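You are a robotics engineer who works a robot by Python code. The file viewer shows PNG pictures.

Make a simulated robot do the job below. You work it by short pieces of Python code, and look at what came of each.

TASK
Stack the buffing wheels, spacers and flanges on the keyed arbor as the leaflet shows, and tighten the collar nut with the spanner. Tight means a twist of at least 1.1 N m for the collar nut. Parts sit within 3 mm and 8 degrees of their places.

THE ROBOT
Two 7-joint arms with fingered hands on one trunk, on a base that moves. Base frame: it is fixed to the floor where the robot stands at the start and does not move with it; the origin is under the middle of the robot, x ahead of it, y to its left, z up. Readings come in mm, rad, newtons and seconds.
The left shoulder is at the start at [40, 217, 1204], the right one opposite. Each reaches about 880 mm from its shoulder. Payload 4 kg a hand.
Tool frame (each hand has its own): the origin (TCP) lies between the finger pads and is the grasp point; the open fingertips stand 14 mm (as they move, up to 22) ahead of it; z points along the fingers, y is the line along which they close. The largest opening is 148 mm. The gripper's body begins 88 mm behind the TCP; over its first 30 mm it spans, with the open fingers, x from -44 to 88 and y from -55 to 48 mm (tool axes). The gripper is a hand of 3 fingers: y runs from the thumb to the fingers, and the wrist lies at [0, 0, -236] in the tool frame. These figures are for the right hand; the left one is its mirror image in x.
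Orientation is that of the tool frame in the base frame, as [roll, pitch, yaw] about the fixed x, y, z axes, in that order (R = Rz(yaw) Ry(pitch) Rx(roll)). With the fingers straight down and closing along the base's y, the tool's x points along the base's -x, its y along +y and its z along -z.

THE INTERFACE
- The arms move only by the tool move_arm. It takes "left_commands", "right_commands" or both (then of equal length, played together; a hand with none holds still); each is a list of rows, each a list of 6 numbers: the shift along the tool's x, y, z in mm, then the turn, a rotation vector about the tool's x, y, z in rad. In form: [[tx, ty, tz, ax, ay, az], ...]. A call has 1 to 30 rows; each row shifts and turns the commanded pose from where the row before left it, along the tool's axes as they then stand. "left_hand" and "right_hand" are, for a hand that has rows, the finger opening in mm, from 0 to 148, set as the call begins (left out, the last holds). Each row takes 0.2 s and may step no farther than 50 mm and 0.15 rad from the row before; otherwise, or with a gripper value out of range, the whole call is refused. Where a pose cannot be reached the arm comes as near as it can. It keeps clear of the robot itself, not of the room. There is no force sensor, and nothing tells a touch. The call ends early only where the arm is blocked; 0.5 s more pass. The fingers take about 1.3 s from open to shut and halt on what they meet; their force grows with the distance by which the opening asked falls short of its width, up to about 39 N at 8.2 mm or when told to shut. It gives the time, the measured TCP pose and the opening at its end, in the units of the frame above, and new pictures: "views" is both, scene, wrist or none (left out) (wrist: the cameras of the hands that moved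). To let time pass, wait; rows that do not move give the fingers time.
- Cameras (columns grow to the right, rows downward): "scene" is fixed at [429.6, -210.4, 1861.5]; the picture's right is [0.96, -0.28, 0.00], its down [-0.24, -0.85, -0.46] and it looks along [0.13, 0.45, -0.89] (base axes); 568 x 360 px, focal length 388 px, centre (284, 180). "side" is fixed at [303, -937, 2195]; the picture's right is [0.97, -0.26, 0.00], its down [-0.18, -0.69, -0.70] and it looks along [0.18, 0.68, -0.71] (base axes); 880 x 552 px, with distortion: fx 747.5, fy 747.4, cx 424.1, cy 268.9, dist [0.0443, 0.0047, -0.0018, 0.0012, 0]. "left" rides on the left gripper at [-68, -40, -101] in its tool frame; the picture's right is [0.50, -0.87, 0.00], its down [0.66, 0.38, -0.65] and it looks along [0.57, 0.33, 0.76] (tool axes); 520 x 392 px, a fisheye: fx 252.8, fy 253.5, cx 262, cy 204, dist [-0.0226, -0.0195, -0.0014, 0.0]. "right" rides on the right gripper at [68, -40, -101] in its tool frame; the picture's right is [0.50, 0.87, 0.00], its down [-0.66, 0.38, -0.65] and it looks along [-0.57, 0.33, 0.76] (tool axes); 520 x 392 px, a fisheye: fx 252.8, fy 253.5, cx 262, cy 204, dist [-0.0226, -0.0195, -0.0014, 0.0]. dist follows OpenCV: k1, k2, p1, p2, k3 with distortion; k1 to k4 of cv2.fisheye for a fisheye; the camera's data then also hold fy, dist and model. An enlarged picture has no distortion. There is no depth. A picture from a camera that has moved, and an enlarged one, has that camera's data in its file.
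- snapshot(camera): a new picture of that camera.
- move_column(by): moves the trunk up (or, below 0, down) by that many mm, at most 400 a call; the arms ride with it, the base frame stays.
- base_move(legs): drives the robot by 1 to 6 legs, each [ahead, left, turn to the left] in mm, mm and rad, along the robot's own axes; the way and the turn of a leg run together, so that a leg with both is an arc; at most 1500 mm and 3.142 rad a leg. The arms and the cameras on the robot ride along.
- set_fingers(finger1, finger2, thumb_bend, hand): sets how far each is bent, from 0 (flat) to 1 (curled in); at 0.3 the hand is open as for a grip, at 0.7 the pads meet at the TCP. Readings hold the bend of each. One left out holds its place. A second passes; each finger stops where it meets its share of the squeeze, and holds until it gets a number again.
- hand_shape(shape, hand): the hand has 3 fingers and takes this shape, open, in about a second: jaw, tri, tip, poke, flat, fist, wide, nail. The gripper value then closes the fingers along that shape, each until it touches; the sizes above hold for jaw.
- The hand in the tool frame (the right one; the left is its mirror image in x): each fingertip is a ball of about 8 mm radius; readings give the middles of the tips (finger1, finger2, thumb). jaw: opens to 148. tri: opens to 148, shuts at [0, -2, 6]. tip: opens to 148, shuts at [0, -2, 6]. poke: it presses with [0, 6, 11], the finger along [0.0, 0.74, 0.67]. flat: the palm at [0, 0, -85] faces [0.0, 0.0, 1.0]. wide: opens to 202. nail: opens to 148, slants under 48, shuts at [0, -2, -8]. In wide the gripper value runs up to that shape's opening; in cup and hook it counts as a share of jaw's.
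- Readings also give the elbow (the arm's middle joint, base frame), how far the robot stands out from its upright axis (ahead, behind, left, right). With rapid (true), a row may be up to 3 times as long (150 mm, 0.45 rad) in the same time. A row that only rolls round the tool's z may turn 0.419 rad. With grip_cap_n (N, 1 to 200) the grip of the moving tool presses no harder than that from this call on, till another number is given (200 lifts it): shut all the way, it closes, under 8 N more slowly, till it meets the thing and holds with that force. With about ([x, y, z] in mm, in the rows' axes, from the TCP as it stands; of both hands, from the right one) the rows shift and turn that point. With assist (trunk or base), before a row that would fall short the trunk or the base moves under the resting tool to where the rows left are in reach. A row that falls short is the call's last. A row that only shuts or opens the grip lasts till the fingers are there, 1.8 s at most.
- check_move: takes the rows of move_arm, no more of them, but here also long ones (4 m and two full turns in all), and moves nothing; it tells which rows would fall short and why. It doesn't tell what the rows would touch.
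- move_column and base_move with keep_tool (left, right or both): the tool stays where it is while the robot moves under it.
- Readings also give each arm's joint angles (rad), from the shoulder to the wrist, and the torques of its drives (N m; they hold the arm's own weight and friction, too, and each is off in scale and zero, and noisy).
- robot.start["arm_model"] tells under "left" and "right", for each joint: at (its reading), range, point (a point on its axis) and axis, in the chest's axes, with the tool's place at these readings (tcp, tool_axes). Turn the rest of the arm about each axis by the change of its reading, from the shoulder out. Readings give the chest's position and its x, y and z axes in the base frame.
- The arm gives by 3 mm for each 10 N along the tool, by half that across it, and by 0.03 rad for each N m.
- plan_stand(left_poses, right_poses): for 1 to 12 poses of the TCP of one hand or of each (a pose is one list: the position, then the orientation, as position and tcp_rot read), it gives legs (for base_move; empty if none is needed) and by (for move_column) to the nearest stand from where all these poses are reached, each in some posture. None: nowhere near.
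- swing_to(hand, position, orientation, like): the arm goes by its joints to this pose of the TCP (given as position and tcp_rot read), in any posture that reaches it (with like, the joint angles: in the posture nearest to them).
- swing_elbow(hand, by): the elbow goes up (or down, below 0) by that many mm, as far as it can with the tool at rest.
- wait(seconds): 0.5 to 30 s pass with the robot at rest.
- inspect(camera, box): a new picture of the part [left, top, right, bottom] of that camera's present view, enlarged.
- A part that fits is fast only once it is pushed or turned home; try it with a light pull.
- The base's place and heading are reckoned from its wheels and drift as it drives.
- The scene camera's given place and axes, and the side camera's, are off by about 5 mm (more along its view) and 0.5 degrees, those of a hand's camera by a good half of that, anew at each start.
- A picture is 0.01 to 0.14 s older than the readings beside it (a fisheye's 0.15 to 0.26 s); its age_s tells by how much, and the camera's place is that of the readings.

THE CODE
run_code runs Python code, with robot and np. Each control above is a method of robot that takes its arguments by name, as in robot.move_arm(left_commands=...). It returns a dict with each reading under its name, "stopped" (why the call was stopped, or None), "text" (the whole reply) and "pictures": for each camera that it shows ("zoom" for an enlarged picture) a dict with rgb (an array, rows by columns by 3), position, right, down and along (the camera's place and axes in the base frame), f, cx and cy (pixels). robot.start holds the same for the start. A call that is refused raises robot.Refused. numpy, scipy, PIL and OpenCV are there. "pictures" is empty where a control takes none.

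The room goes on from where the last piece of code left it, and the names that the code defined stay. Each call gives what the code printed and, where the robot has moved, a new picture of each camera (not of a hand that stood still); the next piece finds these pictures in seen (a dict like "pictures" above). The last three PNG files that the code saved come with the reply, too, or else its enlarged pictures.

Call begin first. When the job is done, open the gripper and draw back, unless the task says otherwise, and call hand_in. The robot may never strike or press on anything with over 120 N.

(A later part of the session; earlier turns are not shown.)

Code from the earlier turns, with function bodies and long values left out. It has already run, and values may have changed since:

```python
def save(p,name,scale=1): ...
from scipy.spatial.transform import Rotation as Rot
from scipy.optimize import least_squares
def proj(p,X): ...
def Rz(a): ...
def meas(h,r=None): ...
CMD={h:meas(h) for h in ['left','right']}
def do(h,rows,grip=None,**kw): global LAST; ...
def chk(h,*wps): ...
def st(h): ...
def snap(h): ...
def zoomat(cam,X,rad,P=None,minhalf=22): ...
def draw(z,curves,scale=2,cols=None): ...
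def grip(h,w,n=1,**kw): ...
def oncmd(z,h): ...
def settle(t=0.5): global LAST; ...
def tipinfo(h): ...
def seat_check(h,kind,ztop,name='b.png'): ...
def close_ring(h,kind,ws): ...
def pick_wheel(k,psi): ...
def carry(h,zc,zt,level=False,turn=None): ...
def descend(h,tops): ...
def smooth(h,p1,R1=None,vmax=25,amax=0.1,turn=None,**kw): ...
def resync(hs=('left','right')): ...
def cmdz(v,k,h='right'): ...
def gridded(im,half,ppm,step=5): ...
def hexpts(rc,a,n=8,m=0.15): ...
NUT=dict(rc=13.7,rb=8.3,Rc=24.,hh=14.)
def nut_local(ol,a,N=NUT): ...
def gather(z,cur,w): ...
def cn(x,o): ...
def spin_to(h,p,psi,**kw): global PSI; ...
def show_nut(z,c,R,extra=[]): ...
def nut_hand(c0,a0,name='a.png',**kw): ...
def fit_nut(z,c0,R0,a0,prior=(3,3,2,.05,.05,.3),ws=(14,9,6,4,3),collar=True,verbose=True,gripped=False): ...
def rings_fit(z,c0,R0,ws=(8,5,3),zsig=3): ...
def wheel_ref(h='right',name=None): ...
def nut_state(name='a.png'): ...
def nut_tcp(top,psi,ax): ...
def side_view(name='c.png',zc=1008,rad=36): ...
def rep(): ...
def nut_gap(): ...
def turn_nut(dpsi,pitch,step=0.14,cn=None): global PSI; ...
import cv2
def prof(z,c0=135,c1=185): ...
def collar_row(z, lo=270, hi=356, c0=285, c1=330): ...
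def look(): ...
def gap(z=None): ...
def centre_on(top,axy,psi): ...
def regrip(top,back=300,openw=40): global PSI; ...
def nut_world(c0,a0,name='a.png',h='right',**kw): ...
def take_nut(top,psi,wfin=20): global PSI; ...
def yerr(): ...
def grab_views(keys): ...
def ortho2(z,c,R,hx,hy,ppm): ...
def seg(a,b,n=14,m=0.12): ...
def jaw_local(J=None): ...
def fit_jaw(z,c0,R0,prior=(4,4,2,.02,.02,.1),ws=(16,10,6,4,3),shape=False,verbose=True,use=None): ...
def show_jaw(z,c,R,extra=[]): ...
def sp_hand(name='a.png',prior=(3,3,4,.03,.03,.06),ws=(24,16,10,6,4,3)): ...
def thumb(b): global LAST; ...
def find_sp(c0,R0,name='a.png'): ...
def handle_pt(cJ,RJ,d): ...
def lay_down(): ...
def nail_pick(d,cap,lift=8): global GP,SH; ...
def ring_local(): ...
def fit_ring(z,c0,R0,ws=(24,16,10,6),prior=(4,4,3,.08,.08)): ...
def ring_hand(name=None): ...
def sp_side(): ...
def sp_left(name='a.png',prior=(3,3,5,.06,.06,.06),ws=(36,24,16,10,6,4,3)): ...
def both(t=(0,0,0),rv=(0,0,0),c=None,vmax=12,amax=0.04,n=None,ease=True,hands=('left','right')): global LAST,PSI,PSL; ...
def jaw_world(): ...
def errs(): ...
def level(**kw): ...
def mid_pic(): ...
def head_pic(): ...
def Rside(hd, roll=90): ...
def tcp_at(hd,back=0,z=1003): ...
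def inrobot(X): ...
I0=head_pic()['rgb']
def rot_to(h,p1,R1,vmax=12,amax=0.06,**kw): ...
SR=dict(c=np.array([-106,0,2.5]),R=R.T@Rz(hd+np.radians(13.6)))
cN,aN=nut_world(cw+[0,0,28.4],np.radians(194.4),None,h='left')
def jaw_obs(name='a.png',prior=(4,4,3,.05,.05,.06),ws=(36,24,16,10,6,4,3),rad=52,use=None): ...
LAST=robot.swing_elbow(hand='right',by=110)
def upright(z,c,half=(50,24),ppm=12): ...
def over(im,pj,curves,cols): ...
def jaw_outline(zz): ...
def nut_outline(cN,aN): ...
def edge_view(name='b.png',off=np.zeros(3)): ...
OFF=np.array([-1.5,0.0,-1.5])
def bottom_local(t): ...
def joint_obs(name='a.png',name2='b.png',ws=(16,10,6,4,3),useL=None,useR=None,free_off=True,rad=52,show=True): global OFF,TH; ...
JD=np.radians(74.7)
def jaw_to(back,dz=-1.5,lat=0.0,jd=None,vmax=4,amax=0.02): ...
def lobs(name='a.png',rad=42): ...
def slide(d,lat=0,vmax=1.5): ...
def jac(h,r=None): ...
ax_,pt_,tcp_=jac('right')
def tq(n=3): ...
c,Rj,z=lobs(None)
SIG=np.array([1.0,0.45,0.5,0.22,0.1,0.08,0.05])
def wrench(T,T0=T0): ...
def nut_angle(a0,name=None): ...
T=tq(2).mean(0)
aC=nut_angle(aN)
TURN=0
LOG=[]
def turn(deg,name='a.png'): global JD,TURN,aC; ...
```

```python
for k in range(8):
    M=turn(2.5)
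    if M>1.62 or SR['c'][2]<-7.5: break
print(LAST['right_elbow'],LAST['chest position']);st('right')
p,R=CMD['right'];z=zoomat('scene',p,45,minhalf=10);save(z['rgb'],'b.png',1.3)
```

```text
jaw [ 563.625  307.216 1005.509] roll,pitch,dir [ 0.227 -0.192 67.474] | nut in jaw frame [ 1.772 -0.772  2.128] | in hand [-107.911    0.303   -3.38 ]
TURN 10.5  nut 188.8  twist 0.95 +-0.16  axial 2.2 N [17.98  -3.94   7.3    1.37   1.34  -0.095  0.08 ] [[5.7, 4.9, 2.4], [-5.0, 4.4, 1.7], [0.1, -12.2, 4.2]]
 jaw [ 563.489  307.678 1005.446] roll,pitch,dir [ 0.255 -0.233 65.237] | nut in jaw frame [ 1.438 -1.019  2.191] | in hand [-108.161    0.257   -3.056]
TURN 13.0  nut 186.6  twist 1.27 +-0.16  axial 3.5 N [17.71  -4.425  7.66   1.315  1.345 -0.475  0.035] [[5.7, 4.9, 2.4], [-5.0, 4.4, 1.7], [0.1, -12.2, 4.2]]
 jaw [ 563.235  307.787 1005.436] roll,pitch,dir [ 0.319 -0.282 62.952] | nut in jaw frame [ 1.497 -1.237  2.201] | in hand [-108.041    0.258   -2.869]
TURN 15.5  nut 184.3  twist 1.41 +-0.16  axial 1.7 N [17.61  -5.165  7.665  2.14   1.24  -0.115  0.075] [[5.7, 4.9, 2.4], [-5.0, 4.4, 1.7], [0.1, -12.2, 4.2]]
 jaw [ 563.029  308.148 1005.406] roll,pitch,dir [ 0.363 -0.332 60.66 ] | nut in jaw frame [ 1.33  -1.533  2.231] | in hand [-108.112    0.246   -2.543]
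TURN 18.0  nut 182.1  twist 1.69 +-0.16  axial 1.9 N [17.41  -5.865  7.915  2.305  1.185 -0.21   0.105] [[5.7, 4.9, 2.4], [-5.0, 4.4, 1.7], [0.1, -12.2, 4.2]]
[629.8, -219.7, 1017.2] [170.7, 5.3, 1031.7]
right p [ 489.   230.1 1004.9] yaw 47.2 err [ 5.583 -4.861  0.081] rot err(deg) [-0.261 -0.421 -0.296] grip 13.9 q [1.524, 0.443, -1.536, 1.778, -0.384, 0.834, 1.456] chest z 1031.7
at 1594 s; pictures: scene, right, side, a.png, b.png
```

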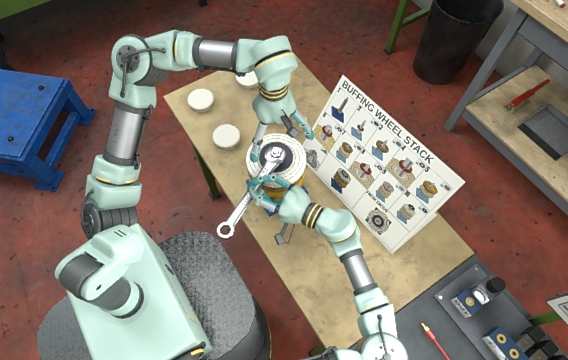

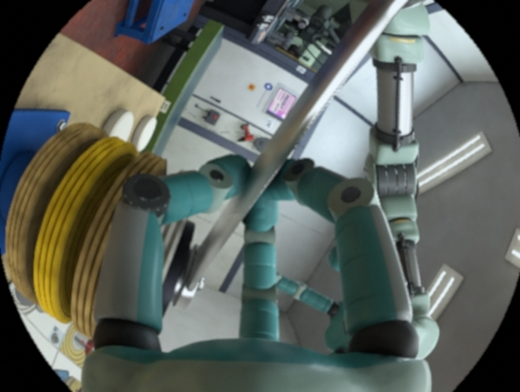

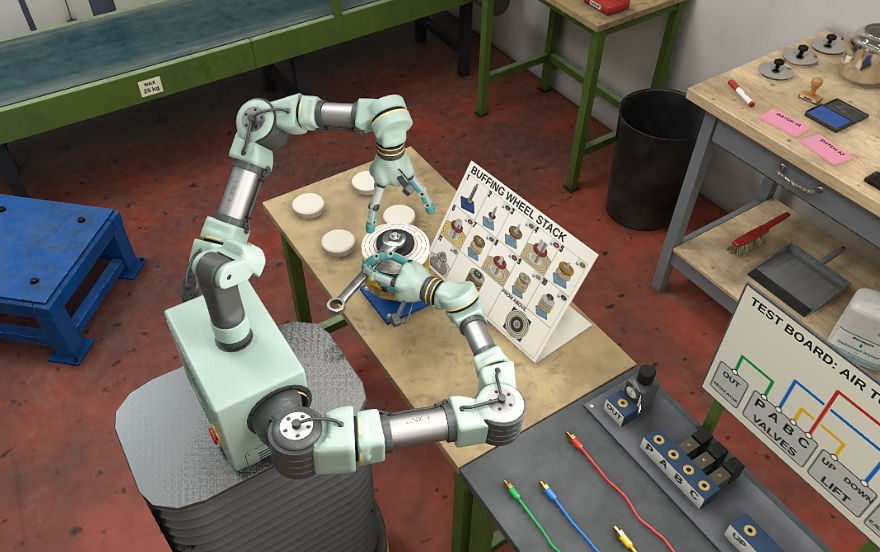

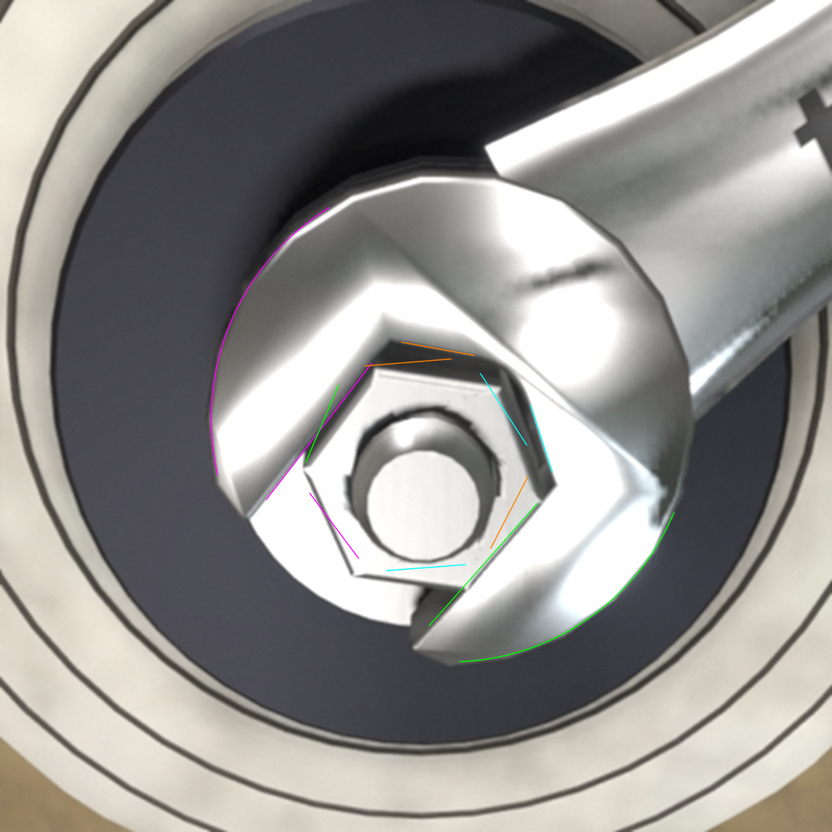

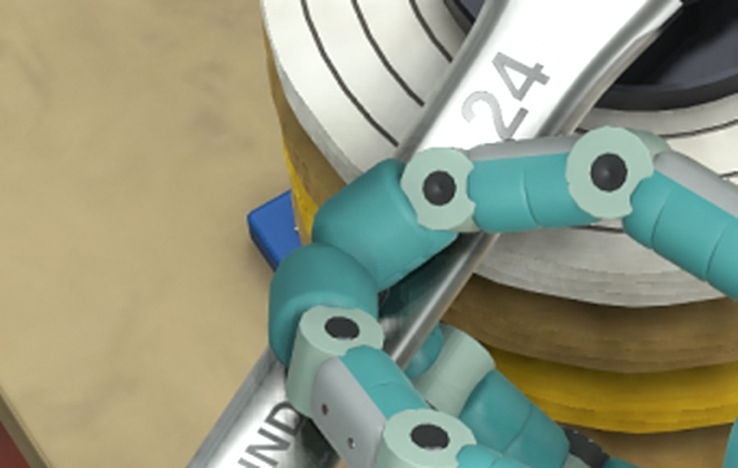

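```python
M=turn(1.5);A_MAX=aC;T_MAX=tq(3).mean(0);print('held',wrench(T_MAX)[:3])
for k in range(6):
    M=turn(-1.5)
    if M<0.15: break
st('right');print(np.degrees(A_MAX),np.degrees(aC),np.degrees(JD))
```

```text
jaw [ 562.995  308.298 1005.409] roll,pitch,dir [ 0.42  -0.378 59.516] | nut in jaw frame [ 1.249 -1.611  2.228] | in hand [-108.16     0.254   -2.456]
TURN 19.5  nut 181.3  twist 1.88 +-0.16  axial 2.5 N [17.235 -6.33   7.67   2.225  1.15  -0.345  0.095] [[4.7, 4.3, 2.1], [-5.0, 4.4, 1.7], [0.1, -12.2, 4.2]]
held (np.float64(1.7569480888551532), np.float64(0.15581636442068433), np.float64(2.847275567385893))
 jaw [ 563.228  307.801 1005.435] roll,pitch,dir [ 0.497 -0.412 59.697] | nut in jaw frame [ 1.555 -1.163  2.202] | in hand [-108.015    0.253   -2.933]
TURN 18.0  nut 181.2  twist 1.40 +-0.16  axial 2.5 N [17.155 -4.905  7.655  1.54   1.15  -0.265  0.125] [[4.7, 5.1, 2.5], [-5.0, 4.4, 1.7], [0.3, -11.1, 3.8]]
 jaw [ 563.566  307.324 1005.445] roll,pitch,dir [ 0.572 -0.444 59.694] | nut in jaw frame [ 1.796 -0.63   2.192] | in hand [-107.931    0.234   -3.461]
TURN 16.5  nut 181.4  twist 0.92 +-0.16  axial 3.2 N [17.405 -3.245  7.82   0.52   1.13  -0.35   0.09 ] [[4.7, 5.1, 2.5], [-5.0, 4.4, 1.7], [0.1, -12.1, 3.6]]
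 jaw [ 563.788  306.438 1005.437] roll,pitch,dir [ 0.634 -0.476 60.018] | nut in jaw frame [ 2.45  -0.005  2.2  ] | in hand [-107.44     0.187   -4.177]
TURN 15.0  nut 181.1  twist 0.50 +-0.16  axial -0.6 N [17.67  -1.655  7.335  1.34   1.165  0.36   0.1  ] [[4.7, 5.1, 2.5], [-5.0, 4.4, 1.7], [0.1, -12.1, 3.6]]
 jaw [ 564.122  306.28  1005.402] roll,pitch,dir [ 0.676 -0.51  60.918] | nut in jaw frame [2.425 0.325 2.236] | in hand [-107.53     0.135   -4.466]
TURN 13.5  nut 181.2  twist 0.25 +-0.16  axial 2.0 N [17.8   -0.725  7.475 -0.13   1.13  -0.09   0.095] [[4.7, 5.1, 2.5], [-5.0, 4.4, 1.7], [0.1, -12.1, 3.6]]
 jaw [ 564.19   306.233 1005.367] roll,pitch,dir [ 0.711 -0.547 62.497] | nut in jaw frame [2.443 0.34  2.271] | in hand [-107.516    0.099   -4.487]
TURN 12.0  nut 181.5  twist 0.24 +-0.16  axial 2.4 N [17.91  -0.27   7.725 -0.295  1.175 -0.215  0.105] [[4.7, 5.1, 2.5], [-5.0, 4.4, 1.7], [0.1, -12.1, 3.6]]
 jaw [ 564.323  306.167 1005.329] roll,pitch,dir [ 0.753 -0.577 63.253] | nut in jaw frame [2.447 0.456 2.309] | in hand [-107.526    0.056   -4.568]
TURN 10.5  nut 181.4  twist 0.03 +-0.16  axial 3.2 N [18.195  0.295  7.43  -0.95   1.145 -0.325  0.055] [[4.7, 5.1, 2.5], [-5.0, 4.4, 1.7], [0.1, -12.1, 3.6]]
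right p [ 493.4  225.8 1005. ] yaw 55.8 err [-0.322  0.86   0.181] rot err(deg) [ 0.02  -0.264 -0.462] grip 13.6 q [1.518, 0.391, -1.529, 1.632, -0.438, 1.096, 1.344] chest z 1031.1
181.27513547630957 181.3709038400282 64.19999999999999
at 1610 s; pictures: scene, right, side, a.png
```

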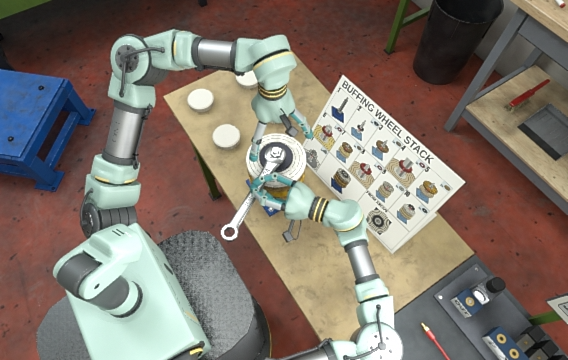

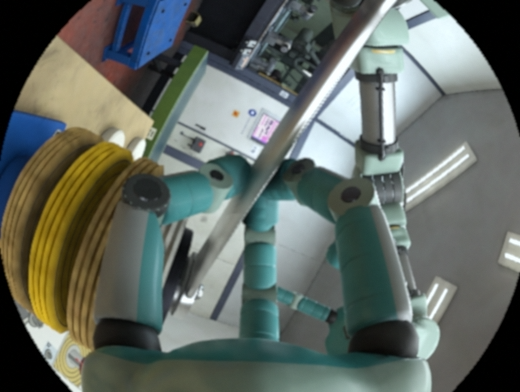

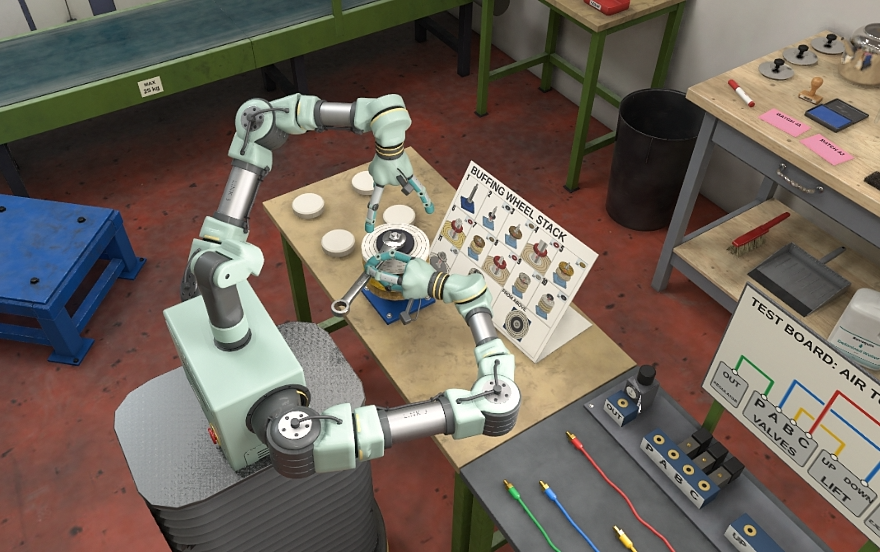

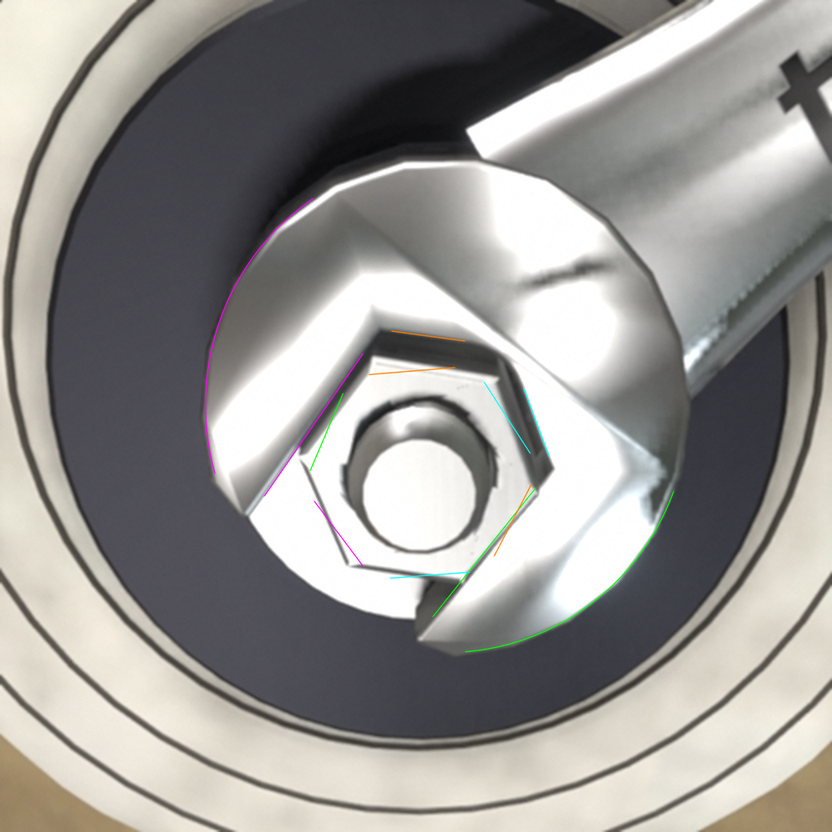

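```python
M=turn(1.8,None)
JD=np.radians(61.4)
for step in (-5,-8,-8,-8,-12):
    slide(step,vmax=2);c,Rj,z=lobs(rad=50);T=np.array(LAST['right_joint torques']);print('   ',T,wrench(T)[:3])
aC=nut_angle(aC,'b.png');print('nut',np.degrees(aC))
```

```text
jaw [ 564.23   306.364 1005.302] roll,pitch,dir [ 0.781 -0.624 62.206] | nut in jaw frame [2.307 0.326 2.336] | in hand [-107.646    0.036   -4.44 ]
TURN 12.3  nut 181.4  twist 0.17 +-0.16  axial 3.6 N [17.975 -0.125  7.63  -0.86   1.16  -0.405  0.085] [[4.7, 5.1, 2.5], [-5.0, 4.4, 1.7], [0.1, -12.1, 3.6]]
 jaw [ 561.754  301.801 1005.23 ] roll,pitch,dir [ 0.729 -0.677 64.619] | nut in jaw frame [ 7.503 -0.052  2.407] | in hand [-107.461   -0.038   -4.486]
    [17.48 -0.95  7.4   0.17  1.22  0.2   0.1 ] (np.float64(0.17191069891451877), np.float64(0.15943390077460232), np.float64(0.9849685433405472))
 jaw [ 558.059  295.165 1005.281] roll,pitch,dir [ 0.736 -0.685 64.948] | nut in jaw frame [15.078 -0.632  2.357] | in hand [-107.844    0.02    -4.34 ]
    [17.5  -1.3   7.69  0.11  1.15  0.15  0.1 ] (np.float64(0.22136351098773693), np.float64(0.16342659774065837), np.float64(1.3883870590634066))
 jaw [ 554.063  287.745 1005.312] roll,pitch,dir [ 0.798 -0.664 61.989] | nut in jaw frame [23.518  0.104  2.325] | in hand [-107.434    0.045   -4.471]
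    [17.44 -0.47  7.63  0.07  1.16  0.23  0.07] (np.float64(0.06601047370778247), np.float64(0.16764158918800393), np.float64(0.6923869857009558))
 jaw [ 549.918  281.577 1005.31 ] roll,pitch,dir [ 0.787 -0.679 62.437] | nut in jaw frame [30.905 -0.901  2.327] | in hand [-107.881    0.087   -3.678]
    [17.33 -0.39  7.26  0.22  1.16  0.2   0.07] (np.float64(0.14579876352762466), np.float64(0.17222504848510647), np.float64(0.5767985130937933))
 jaw [ 544.173  270.83  1005.211] roll,pitch,dir [ 0.738 -0.683 62.735] | nut in jaw frame [43.084 -1.245  2.426] | in hand [-107.72    -0.019   -3.808]
    [16.82 -0.35  7.63  0.14  1.14  0.17  0.06] (np.float64(0.13613826049238847), np.float64(0.17963002662440225), np.float64(0.7211159124018706))
nut 181.23137452143993
at 1623 s; pictures: scene, right, side, a.png, b.png
```

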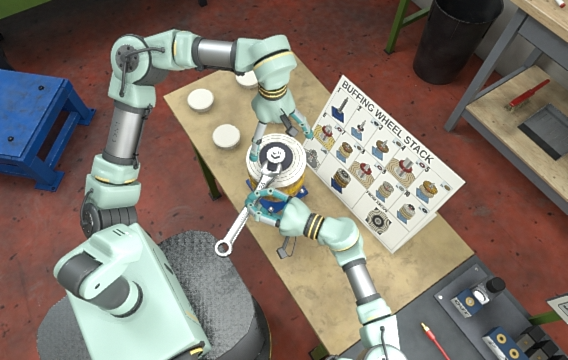

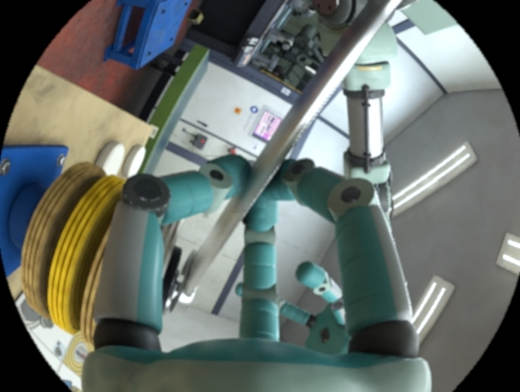

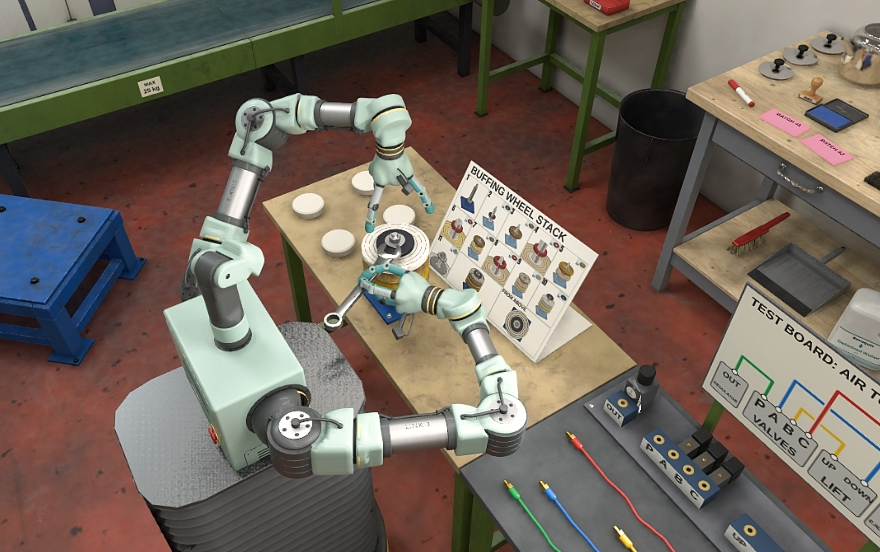

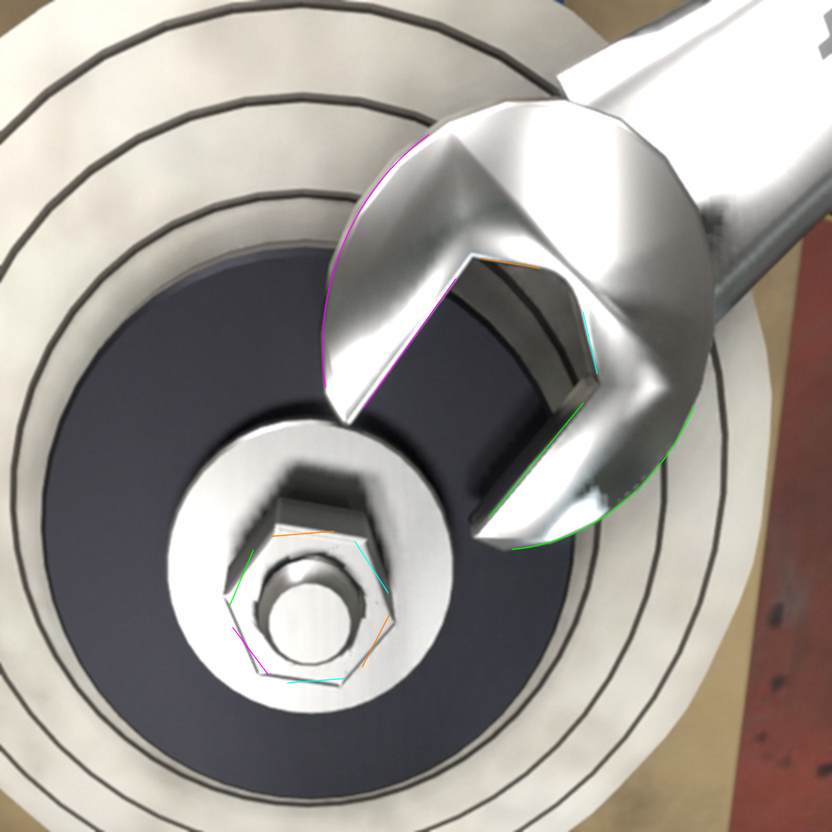

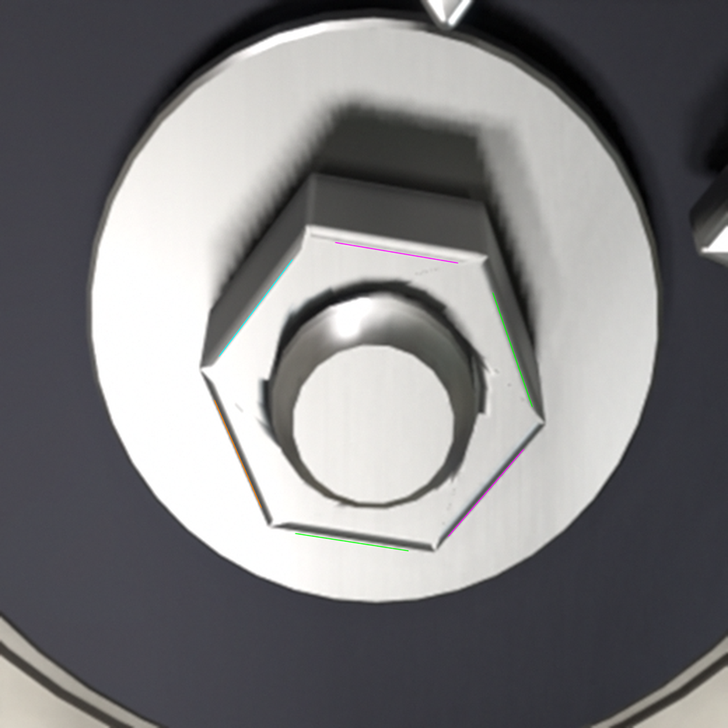

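```python
smooth('left',np.array([500,430,1130.]),np.radians(-30),vmax=20);PSL=np.radians(-30)
p,R=CMD['right'];print(p,R)
hd=np.radians(50)
print(chk('right',(p+[5,-30,12],R),([590,60,1000],Rside(hd)),([605,30,950],Rside(hd,45)),([620,10,900],Rside(hd,0)),([700,-50,880],Rside(np.radians(30),0)),([745,-62,850],Rside(np.radians(16.5),0)),([748,-72,826],Rside(np.radians(16.5),30))))
rot_to('right',p+[5,-30,12],R,vmax=8)
rot_to('right',[590,60,1000],Rside(hd),vmax=12);settle();print(LAST['right_elbow'])
I1=head_pic()['rgb']
rot_to('right',[605,30,945],Rside(hd,45));settle();print(LAST['right_elbow'])
rot_to('right',[620,10,880],Rside(hd,0));settle();st('right');print(LAST['right_elbow'],LAST['right_fingertips']);PSI=hd
I2=head_pic()['rgb']
save(np.hstack([cv2.resize(i,(520,520)) for i in (I0,I1,I2)]),'a.png')
```

```text
[ 471.504  191.223 1004.819] [[-0.648 -0.044 -0.761]
 [-0.762  0.035  0.647]
 [-0.002  0.998 -0.056]]
every row is in reach
right fingertips at the last pose, as now bent (base frame): [[742.0, -69.0, 827.0], [751.0, -67.0, 827.0], [750.0, -81.0, 817.0]]
[604.9, -322.2, 1005.2]
[599.1, -327.7, 1107.9]
right p [620.5   9.8 880.2] yaw 49.9 err [ 0.5 -0.2  0.2] rot err(deg) [-0.096 -0.114 -0.119] grip 13.5 q [2.079, 0.529, -1.972, 1.963, -1.669, 1.548, 1.833] chest z 1032.8
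[591.9, -260.2, 1183.6] [[4.7, 5.1, 2.5], [-5.0, 4.4, 1.7], [-0.6, -11.0, 3.7]]
at 1643 s; pictures: scene, right, left, side, a.png
```

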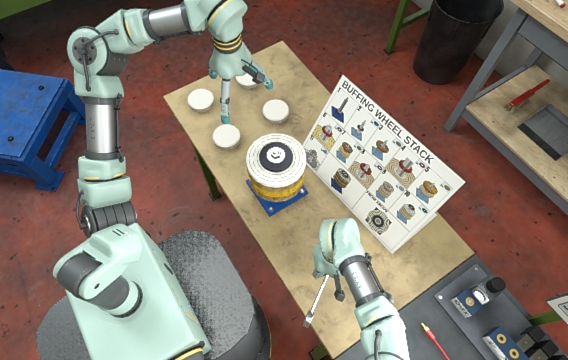

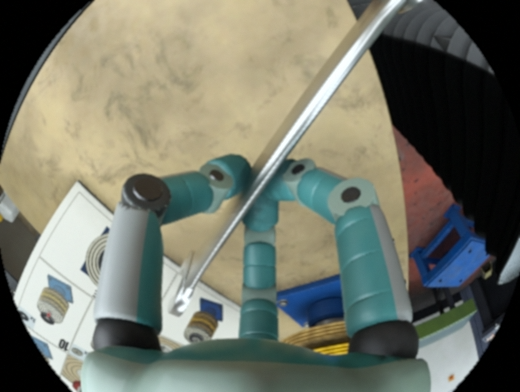

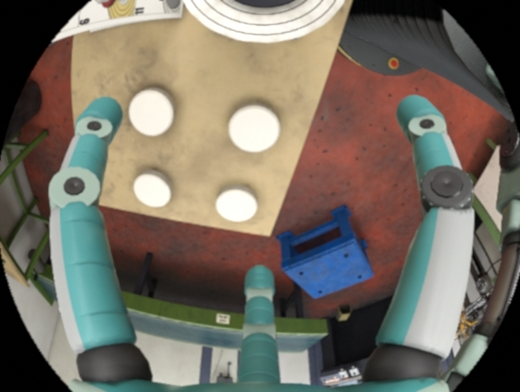

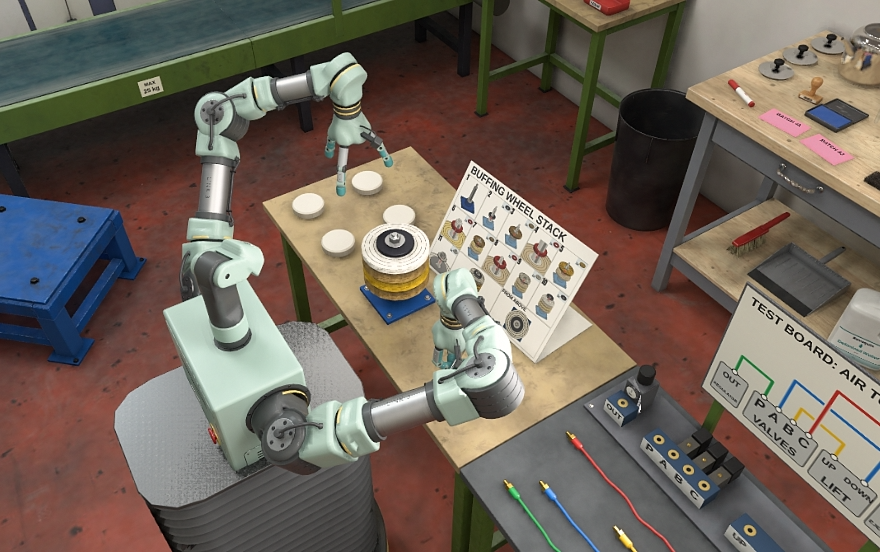

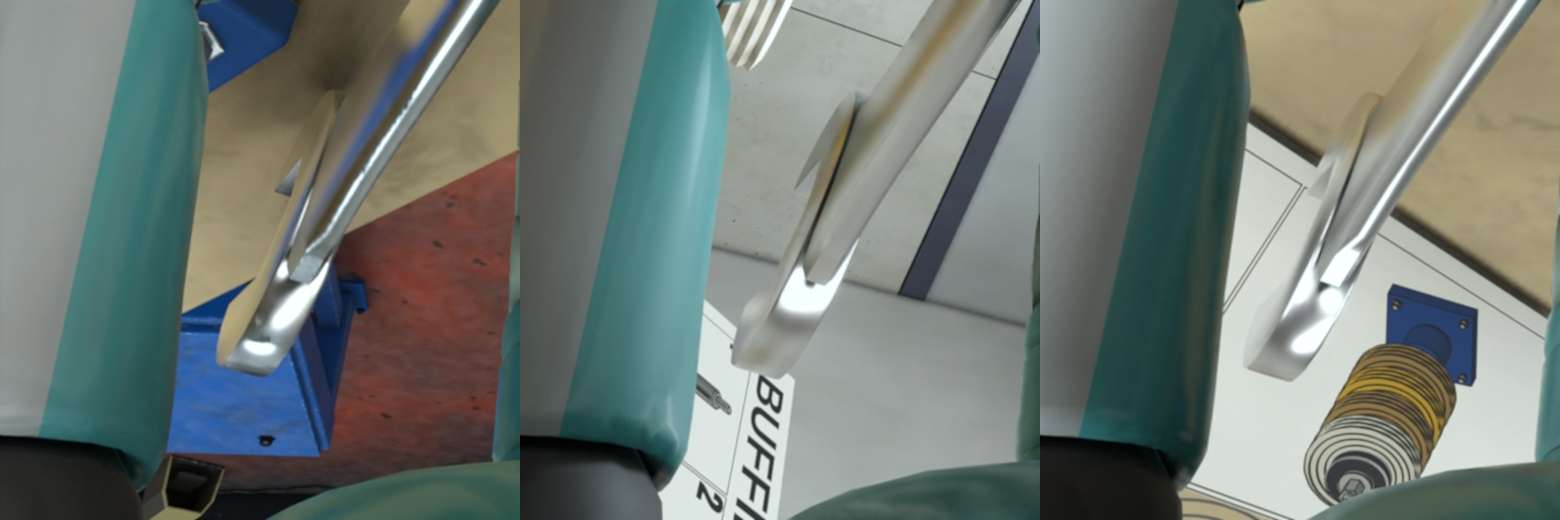

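```python
hd=np.radians(17.7);u=np.array([np.cos(hd),np.sin(hd),0]);v_=np.array([-u[1],u[0],0])
rot_to('right',[690,-70,860],Rside(np.radians(25),0),vmax=10)
rot_to('right',[745.5,-68,845],Rside(hd,30),vmax=8);settle();st('right');print(LAST['right_elbow'])
ims=[]
for zz in (836,832,829.5,827.5,826):
    rot_to('right',[745.5,-67,zz],Rside(hd,30),vmax=2);settle();e=meas('right')[0]-CMD['right'][0];print(zz,e,LAST['right_joint torques'],LAST['right_fingertips'])
    ims.append(cv2.resize(head_pic()['rgb'],(330,330)))
    if e[2]>2: break
save(np.hstack(ims),'a.png')
z=zoomat('scene',[745,-75,810],160);save(z['rgb'],'b.png',1.5)
z=zoomat('side',[745,-75,810],160);save(z['rgb'],'c.png')
```

```text
right p [745.7 -70.1 845.2] yaw 17.5 err [ 0.2 -2.1  0.2] rot err(deg) [ 0.12  -0.383 -0.42 ] grip 13.6 q [1.791, 0.894, -1.868, 1.518, -1.361, 1.396, 1.634] chest z 1034.4
[581.2, -376.3, 1080.5]
836 [ 0.5 -1.3  0.1] [16.79, -2.51, 7.01, -0.68, 0.64, -0.04, 0.06] [[4.7, 5.1, 2.5], [-5.0, 4.4, 1.7], [-0.2, -11.7, 3.1]]
832 [-0.3 -1.2  0.5] [16.45, -3.12, 6.97, -0.71, 0.63, -0.07, 0.07] [[4.7, 5.1, 2.5], [-5.0, 4.4, 1.7], [-0.2, -11.7, 3.1]]
829.5 [-0.2 -1.5  0.6] [16.5, -2.2, 7.13, -0.46, 0.68, -0.12, 0.06] [[4.7, 5.1, 2.5], [-5.0, 4.4, 1.7], [-0.2, -11.7, 3.1]]
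827.5 [0.  1.  0.5] [16.61, -2.55, 6.93, -0.72, 0.61, -0.12, 0.06] [[4.7, 5.1, 2.5], [-5.0, 4.4, 1.7], [-0.2, -11.7, 3.1]]
826 [ 0.6 -0.9 -0.4] [16.5, -2.19, 6.79, -0.46, 0.63, -0.08, 0.06] [[4.7, 5.1, 2.5], [-5.0, 4.4, 1.7], [-0.2, -11.7, 3.1]]
at 1657 s; pictures: scene, right, side, a.png, b.png, c.png
```

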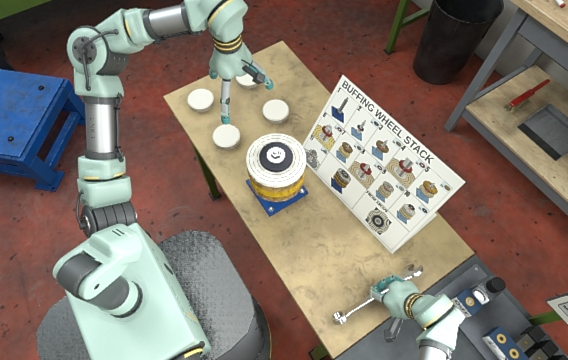

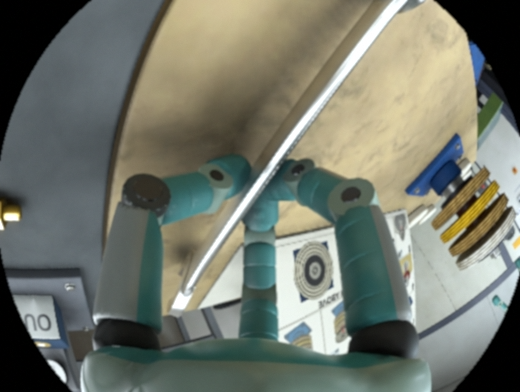

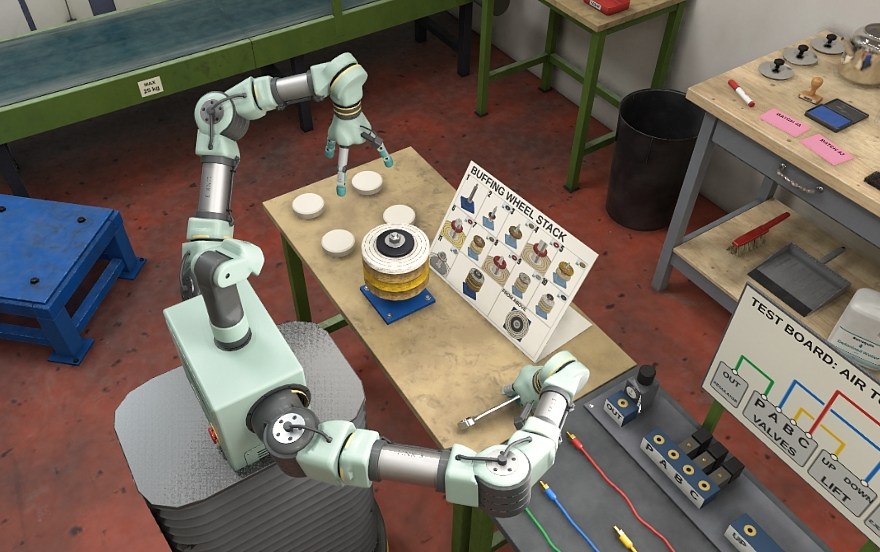

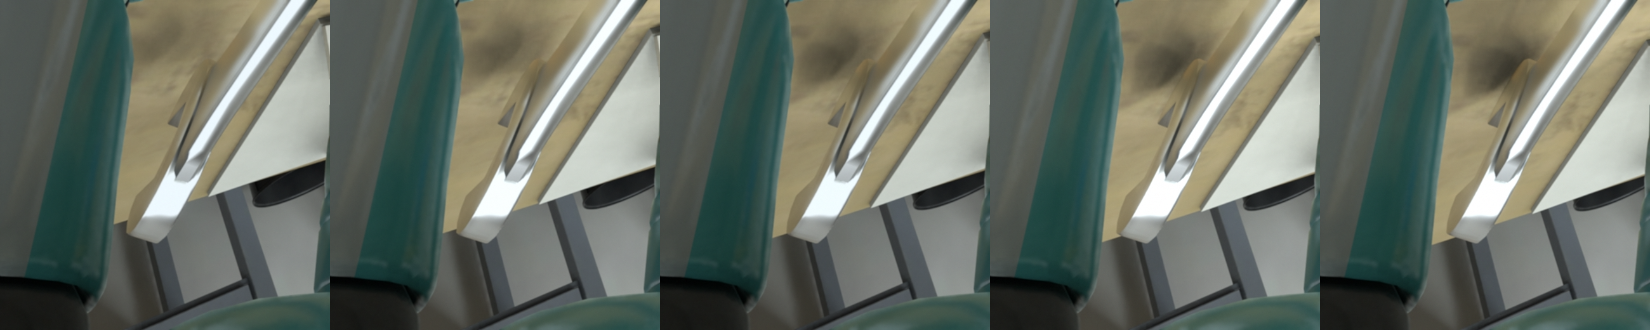

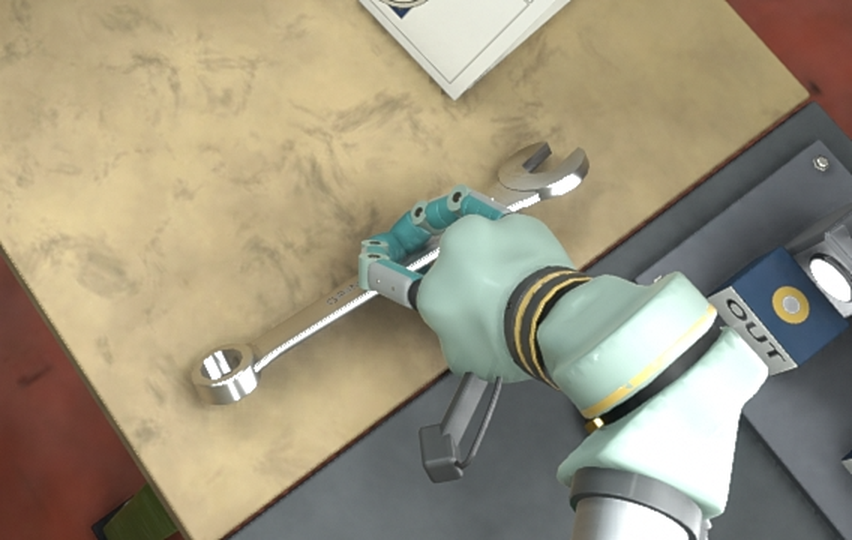

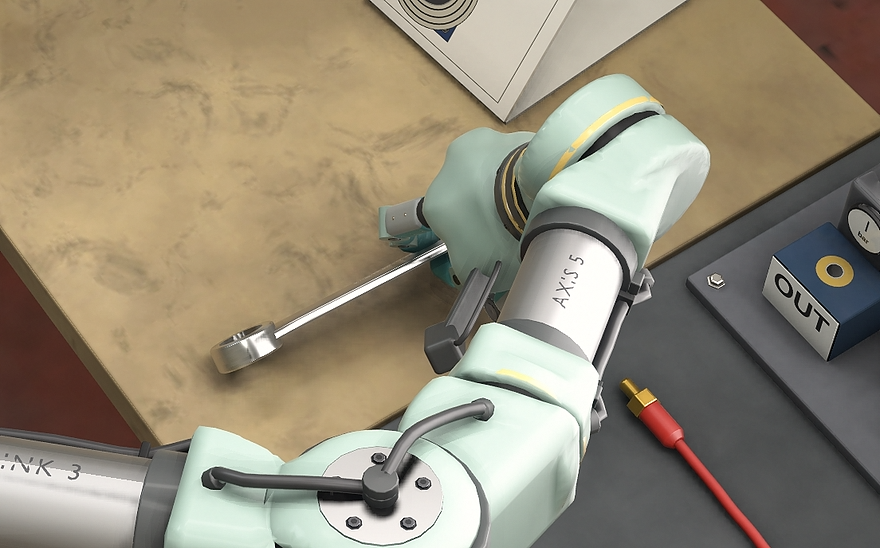

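```python
ims=[]
for zz in (824.5,823,821.5):
    rot_to('right',[745.5,-67,zz],Rside(hd,30),vmax=1.5);settle();e=meas('right')[0]-CMD['right'][0];T=LAST['right_joint torques'];print(zz,e,T,LAST['right_fingertips'])
    ims.append(cv2.resize(head_pic()['rgb'],(420,420)))
    if e[2]>1.8 or T[0]<15.4: break
save(np.hstack(ims),'a.png')
z=zoomat('side',[700,-75,810],110);save(z['rgb'],'c.png')
```

```text
824.5 [-0.8 -1.   0.3] [16.75, -2.53, 7.16, -0.32, 0.64, -0.09, 0.09] [[4.7, 5.1, 2.5], [-5.0, 4.4, 1.7], [-0.2, -11.7, 3.1]]
823 [-0.8 -1.5  1.5] [15.19, -1.61, 5.98, -0.59, 0.37, 0.04, 0.07] [[4.7, 5.1, 2.5], [-5.0, 4.4, 1.7], [0.6, -10.4, 3.4]]
at 1660 s; pictures: scene, side, a.png, c.png
```

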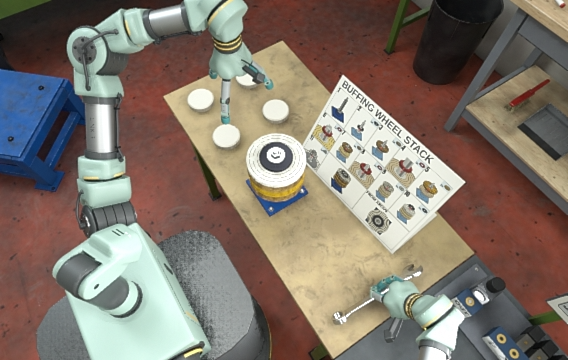

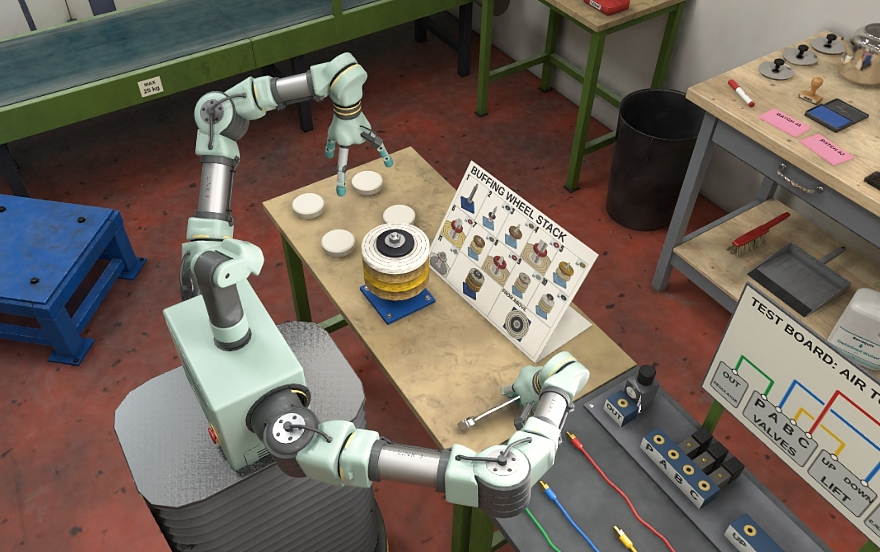

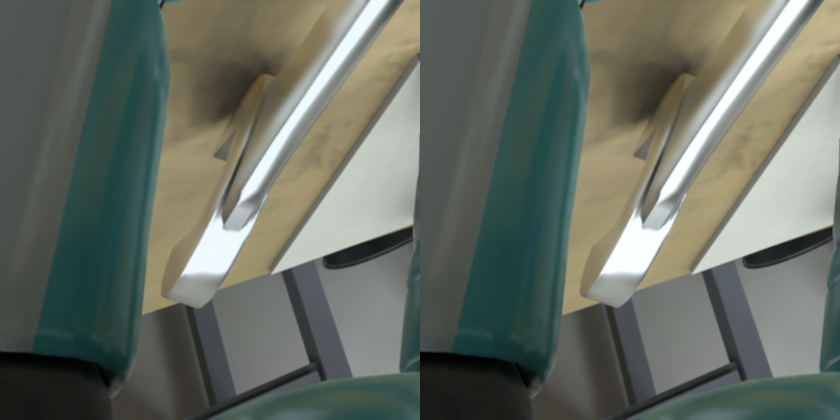

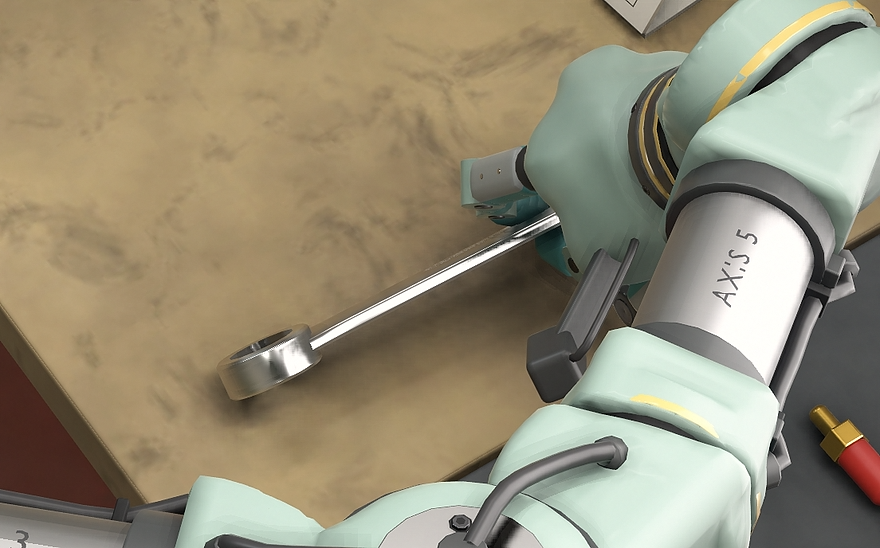

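```python
p,R=CMD['right']
rows=[list(map(float,np.r_[R.T@[0,0,dz],0,0,0])) for dz in (1.5,1.5,1.5,1.5,1.0)]
do('right',rows,grip=24);settle();print(LAST['right_fingertips'],meas('right')[0]-CMD['right'][0],LAST['right_joint torques'])
ims=[cv2.resize(snap('right')['rgb'],(520,392))]
for k in range(2):
    p,R=CMD['right'];rot_to('right',p-16*v_,R,vmax=2.5);settle();ims.append(cv2.resize(snap('right')['rgb'],(520,392)));print(LAST['right_fingertips'],meas('right')[0]-CMD['right'][0],LAST['right_joint torques'])
save(np.hstack(ims),'a.png')
z=zoomat('scene',[745,-75,810],160);save(z['rgb'],'b.png',1.5)
```

```text
[[8.0, 7.3, 2.7], [-8.3, 6.4, 1.9], [-0.7, -16.5, 2.0]] [-0.3 -0.8  1.8] [16.05, -2.49, 6.42, -0.73, 0.53, -0.11, 0.05]
[[16.4, 9.2, 6.3], [-16.7, 9.6, 5.6], [1.0, -20.2, 5.1]] [-0.265 -1.757  0.2  ] [15.08, -1.92, 5.93, -0.42, 0.4, -0.07, 0.08]
[[16.4, 9.2, 6.3], [-16.7, 9.6, 5.6], [1.0, -20.2, 5.1]] [-0.429 -1.915 -1.2  ] [15.03, -2.16, 5.72, -1.03, 0.4, -0.04, 0.11]
at 1667 s; pictures: scene, right, side, a.png, b.png
```

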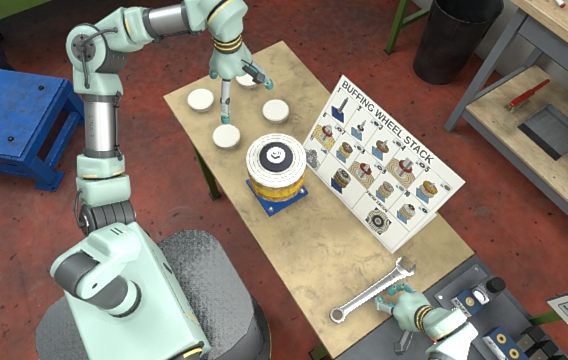

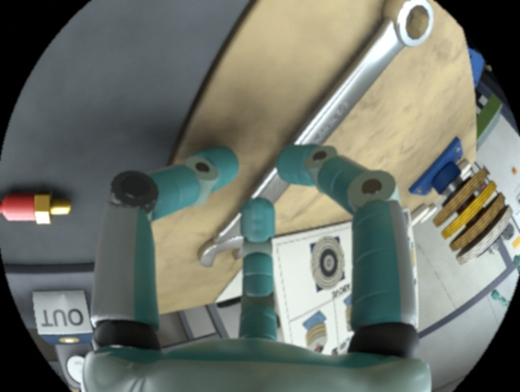

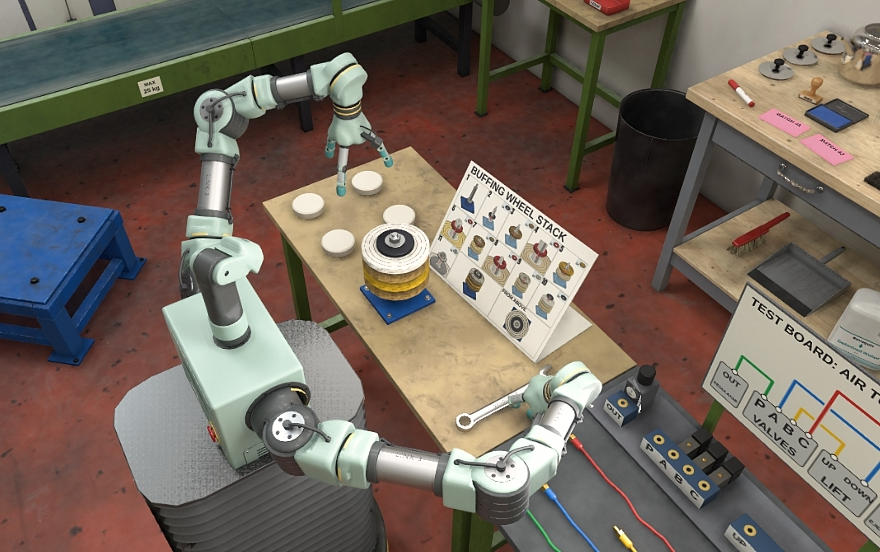

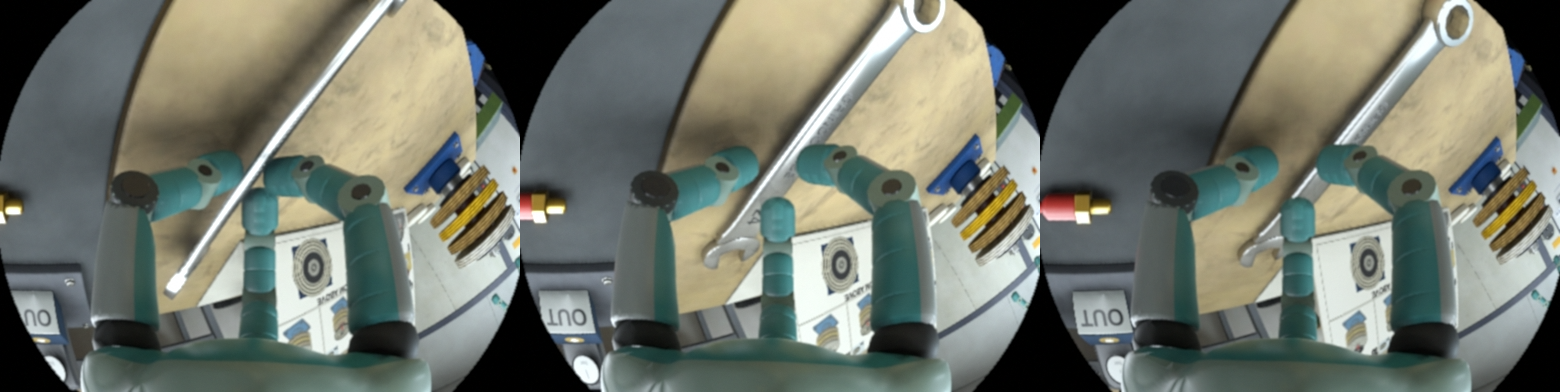

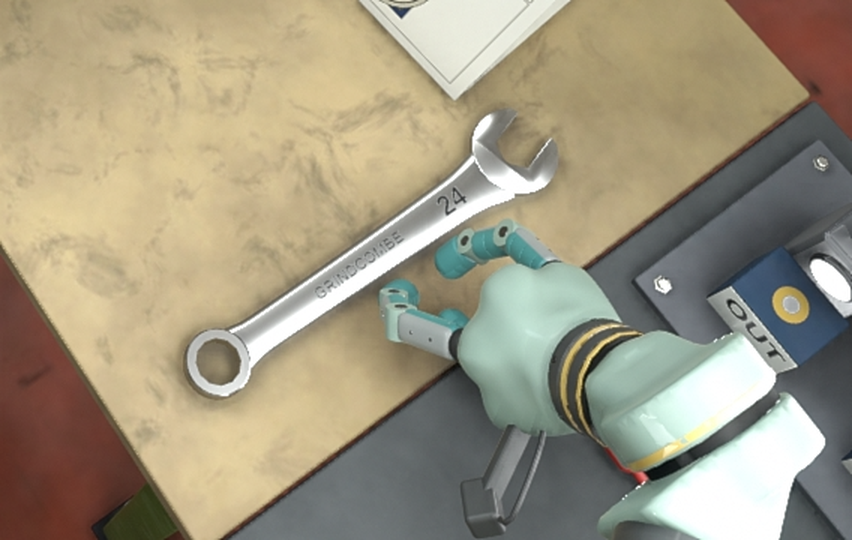

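```python
p,R=CMD['right'];rot_to('right',p+[0,0,40],R,vmax=8)
rot_to('right',[735,-75,870],Rside(hd,0),vmax=8);PSI=hd;grip('right',62,4);settle();resync(('right',));settle();st('right')
P=oncmd(snap('right'),'right');save(ortho2(P,np.array([745,-88,808.]),Rz(np.radians(16.5)),160,60,4),'b.png')
cJ,RJ=find_sp(np.array([846,-25,807.2]),Rz(np.radians(32)))
```

```text
right resync [-1.175 -0.575  0.525] [ 0.337 -0.194 -0.305] [0.449 0.597 1.035]
right p [733.6 -76.3 870.1] yaw 17.4 err [-0.225 -0.725 -0.425] rot err(deg) [ 0. -0. -0.] grip 62.1 q [2.016, 0.688, -2.053, 1.655, -1.73, 1.621, 1.923] chest z 1039.3
 jaw [846.289 -23.354 807.181] drot [-0.048  0.085  0.065] dir 32.07 inl 105/108
at 1679 s; pictures: scene, right, side, b.png, a.png
```

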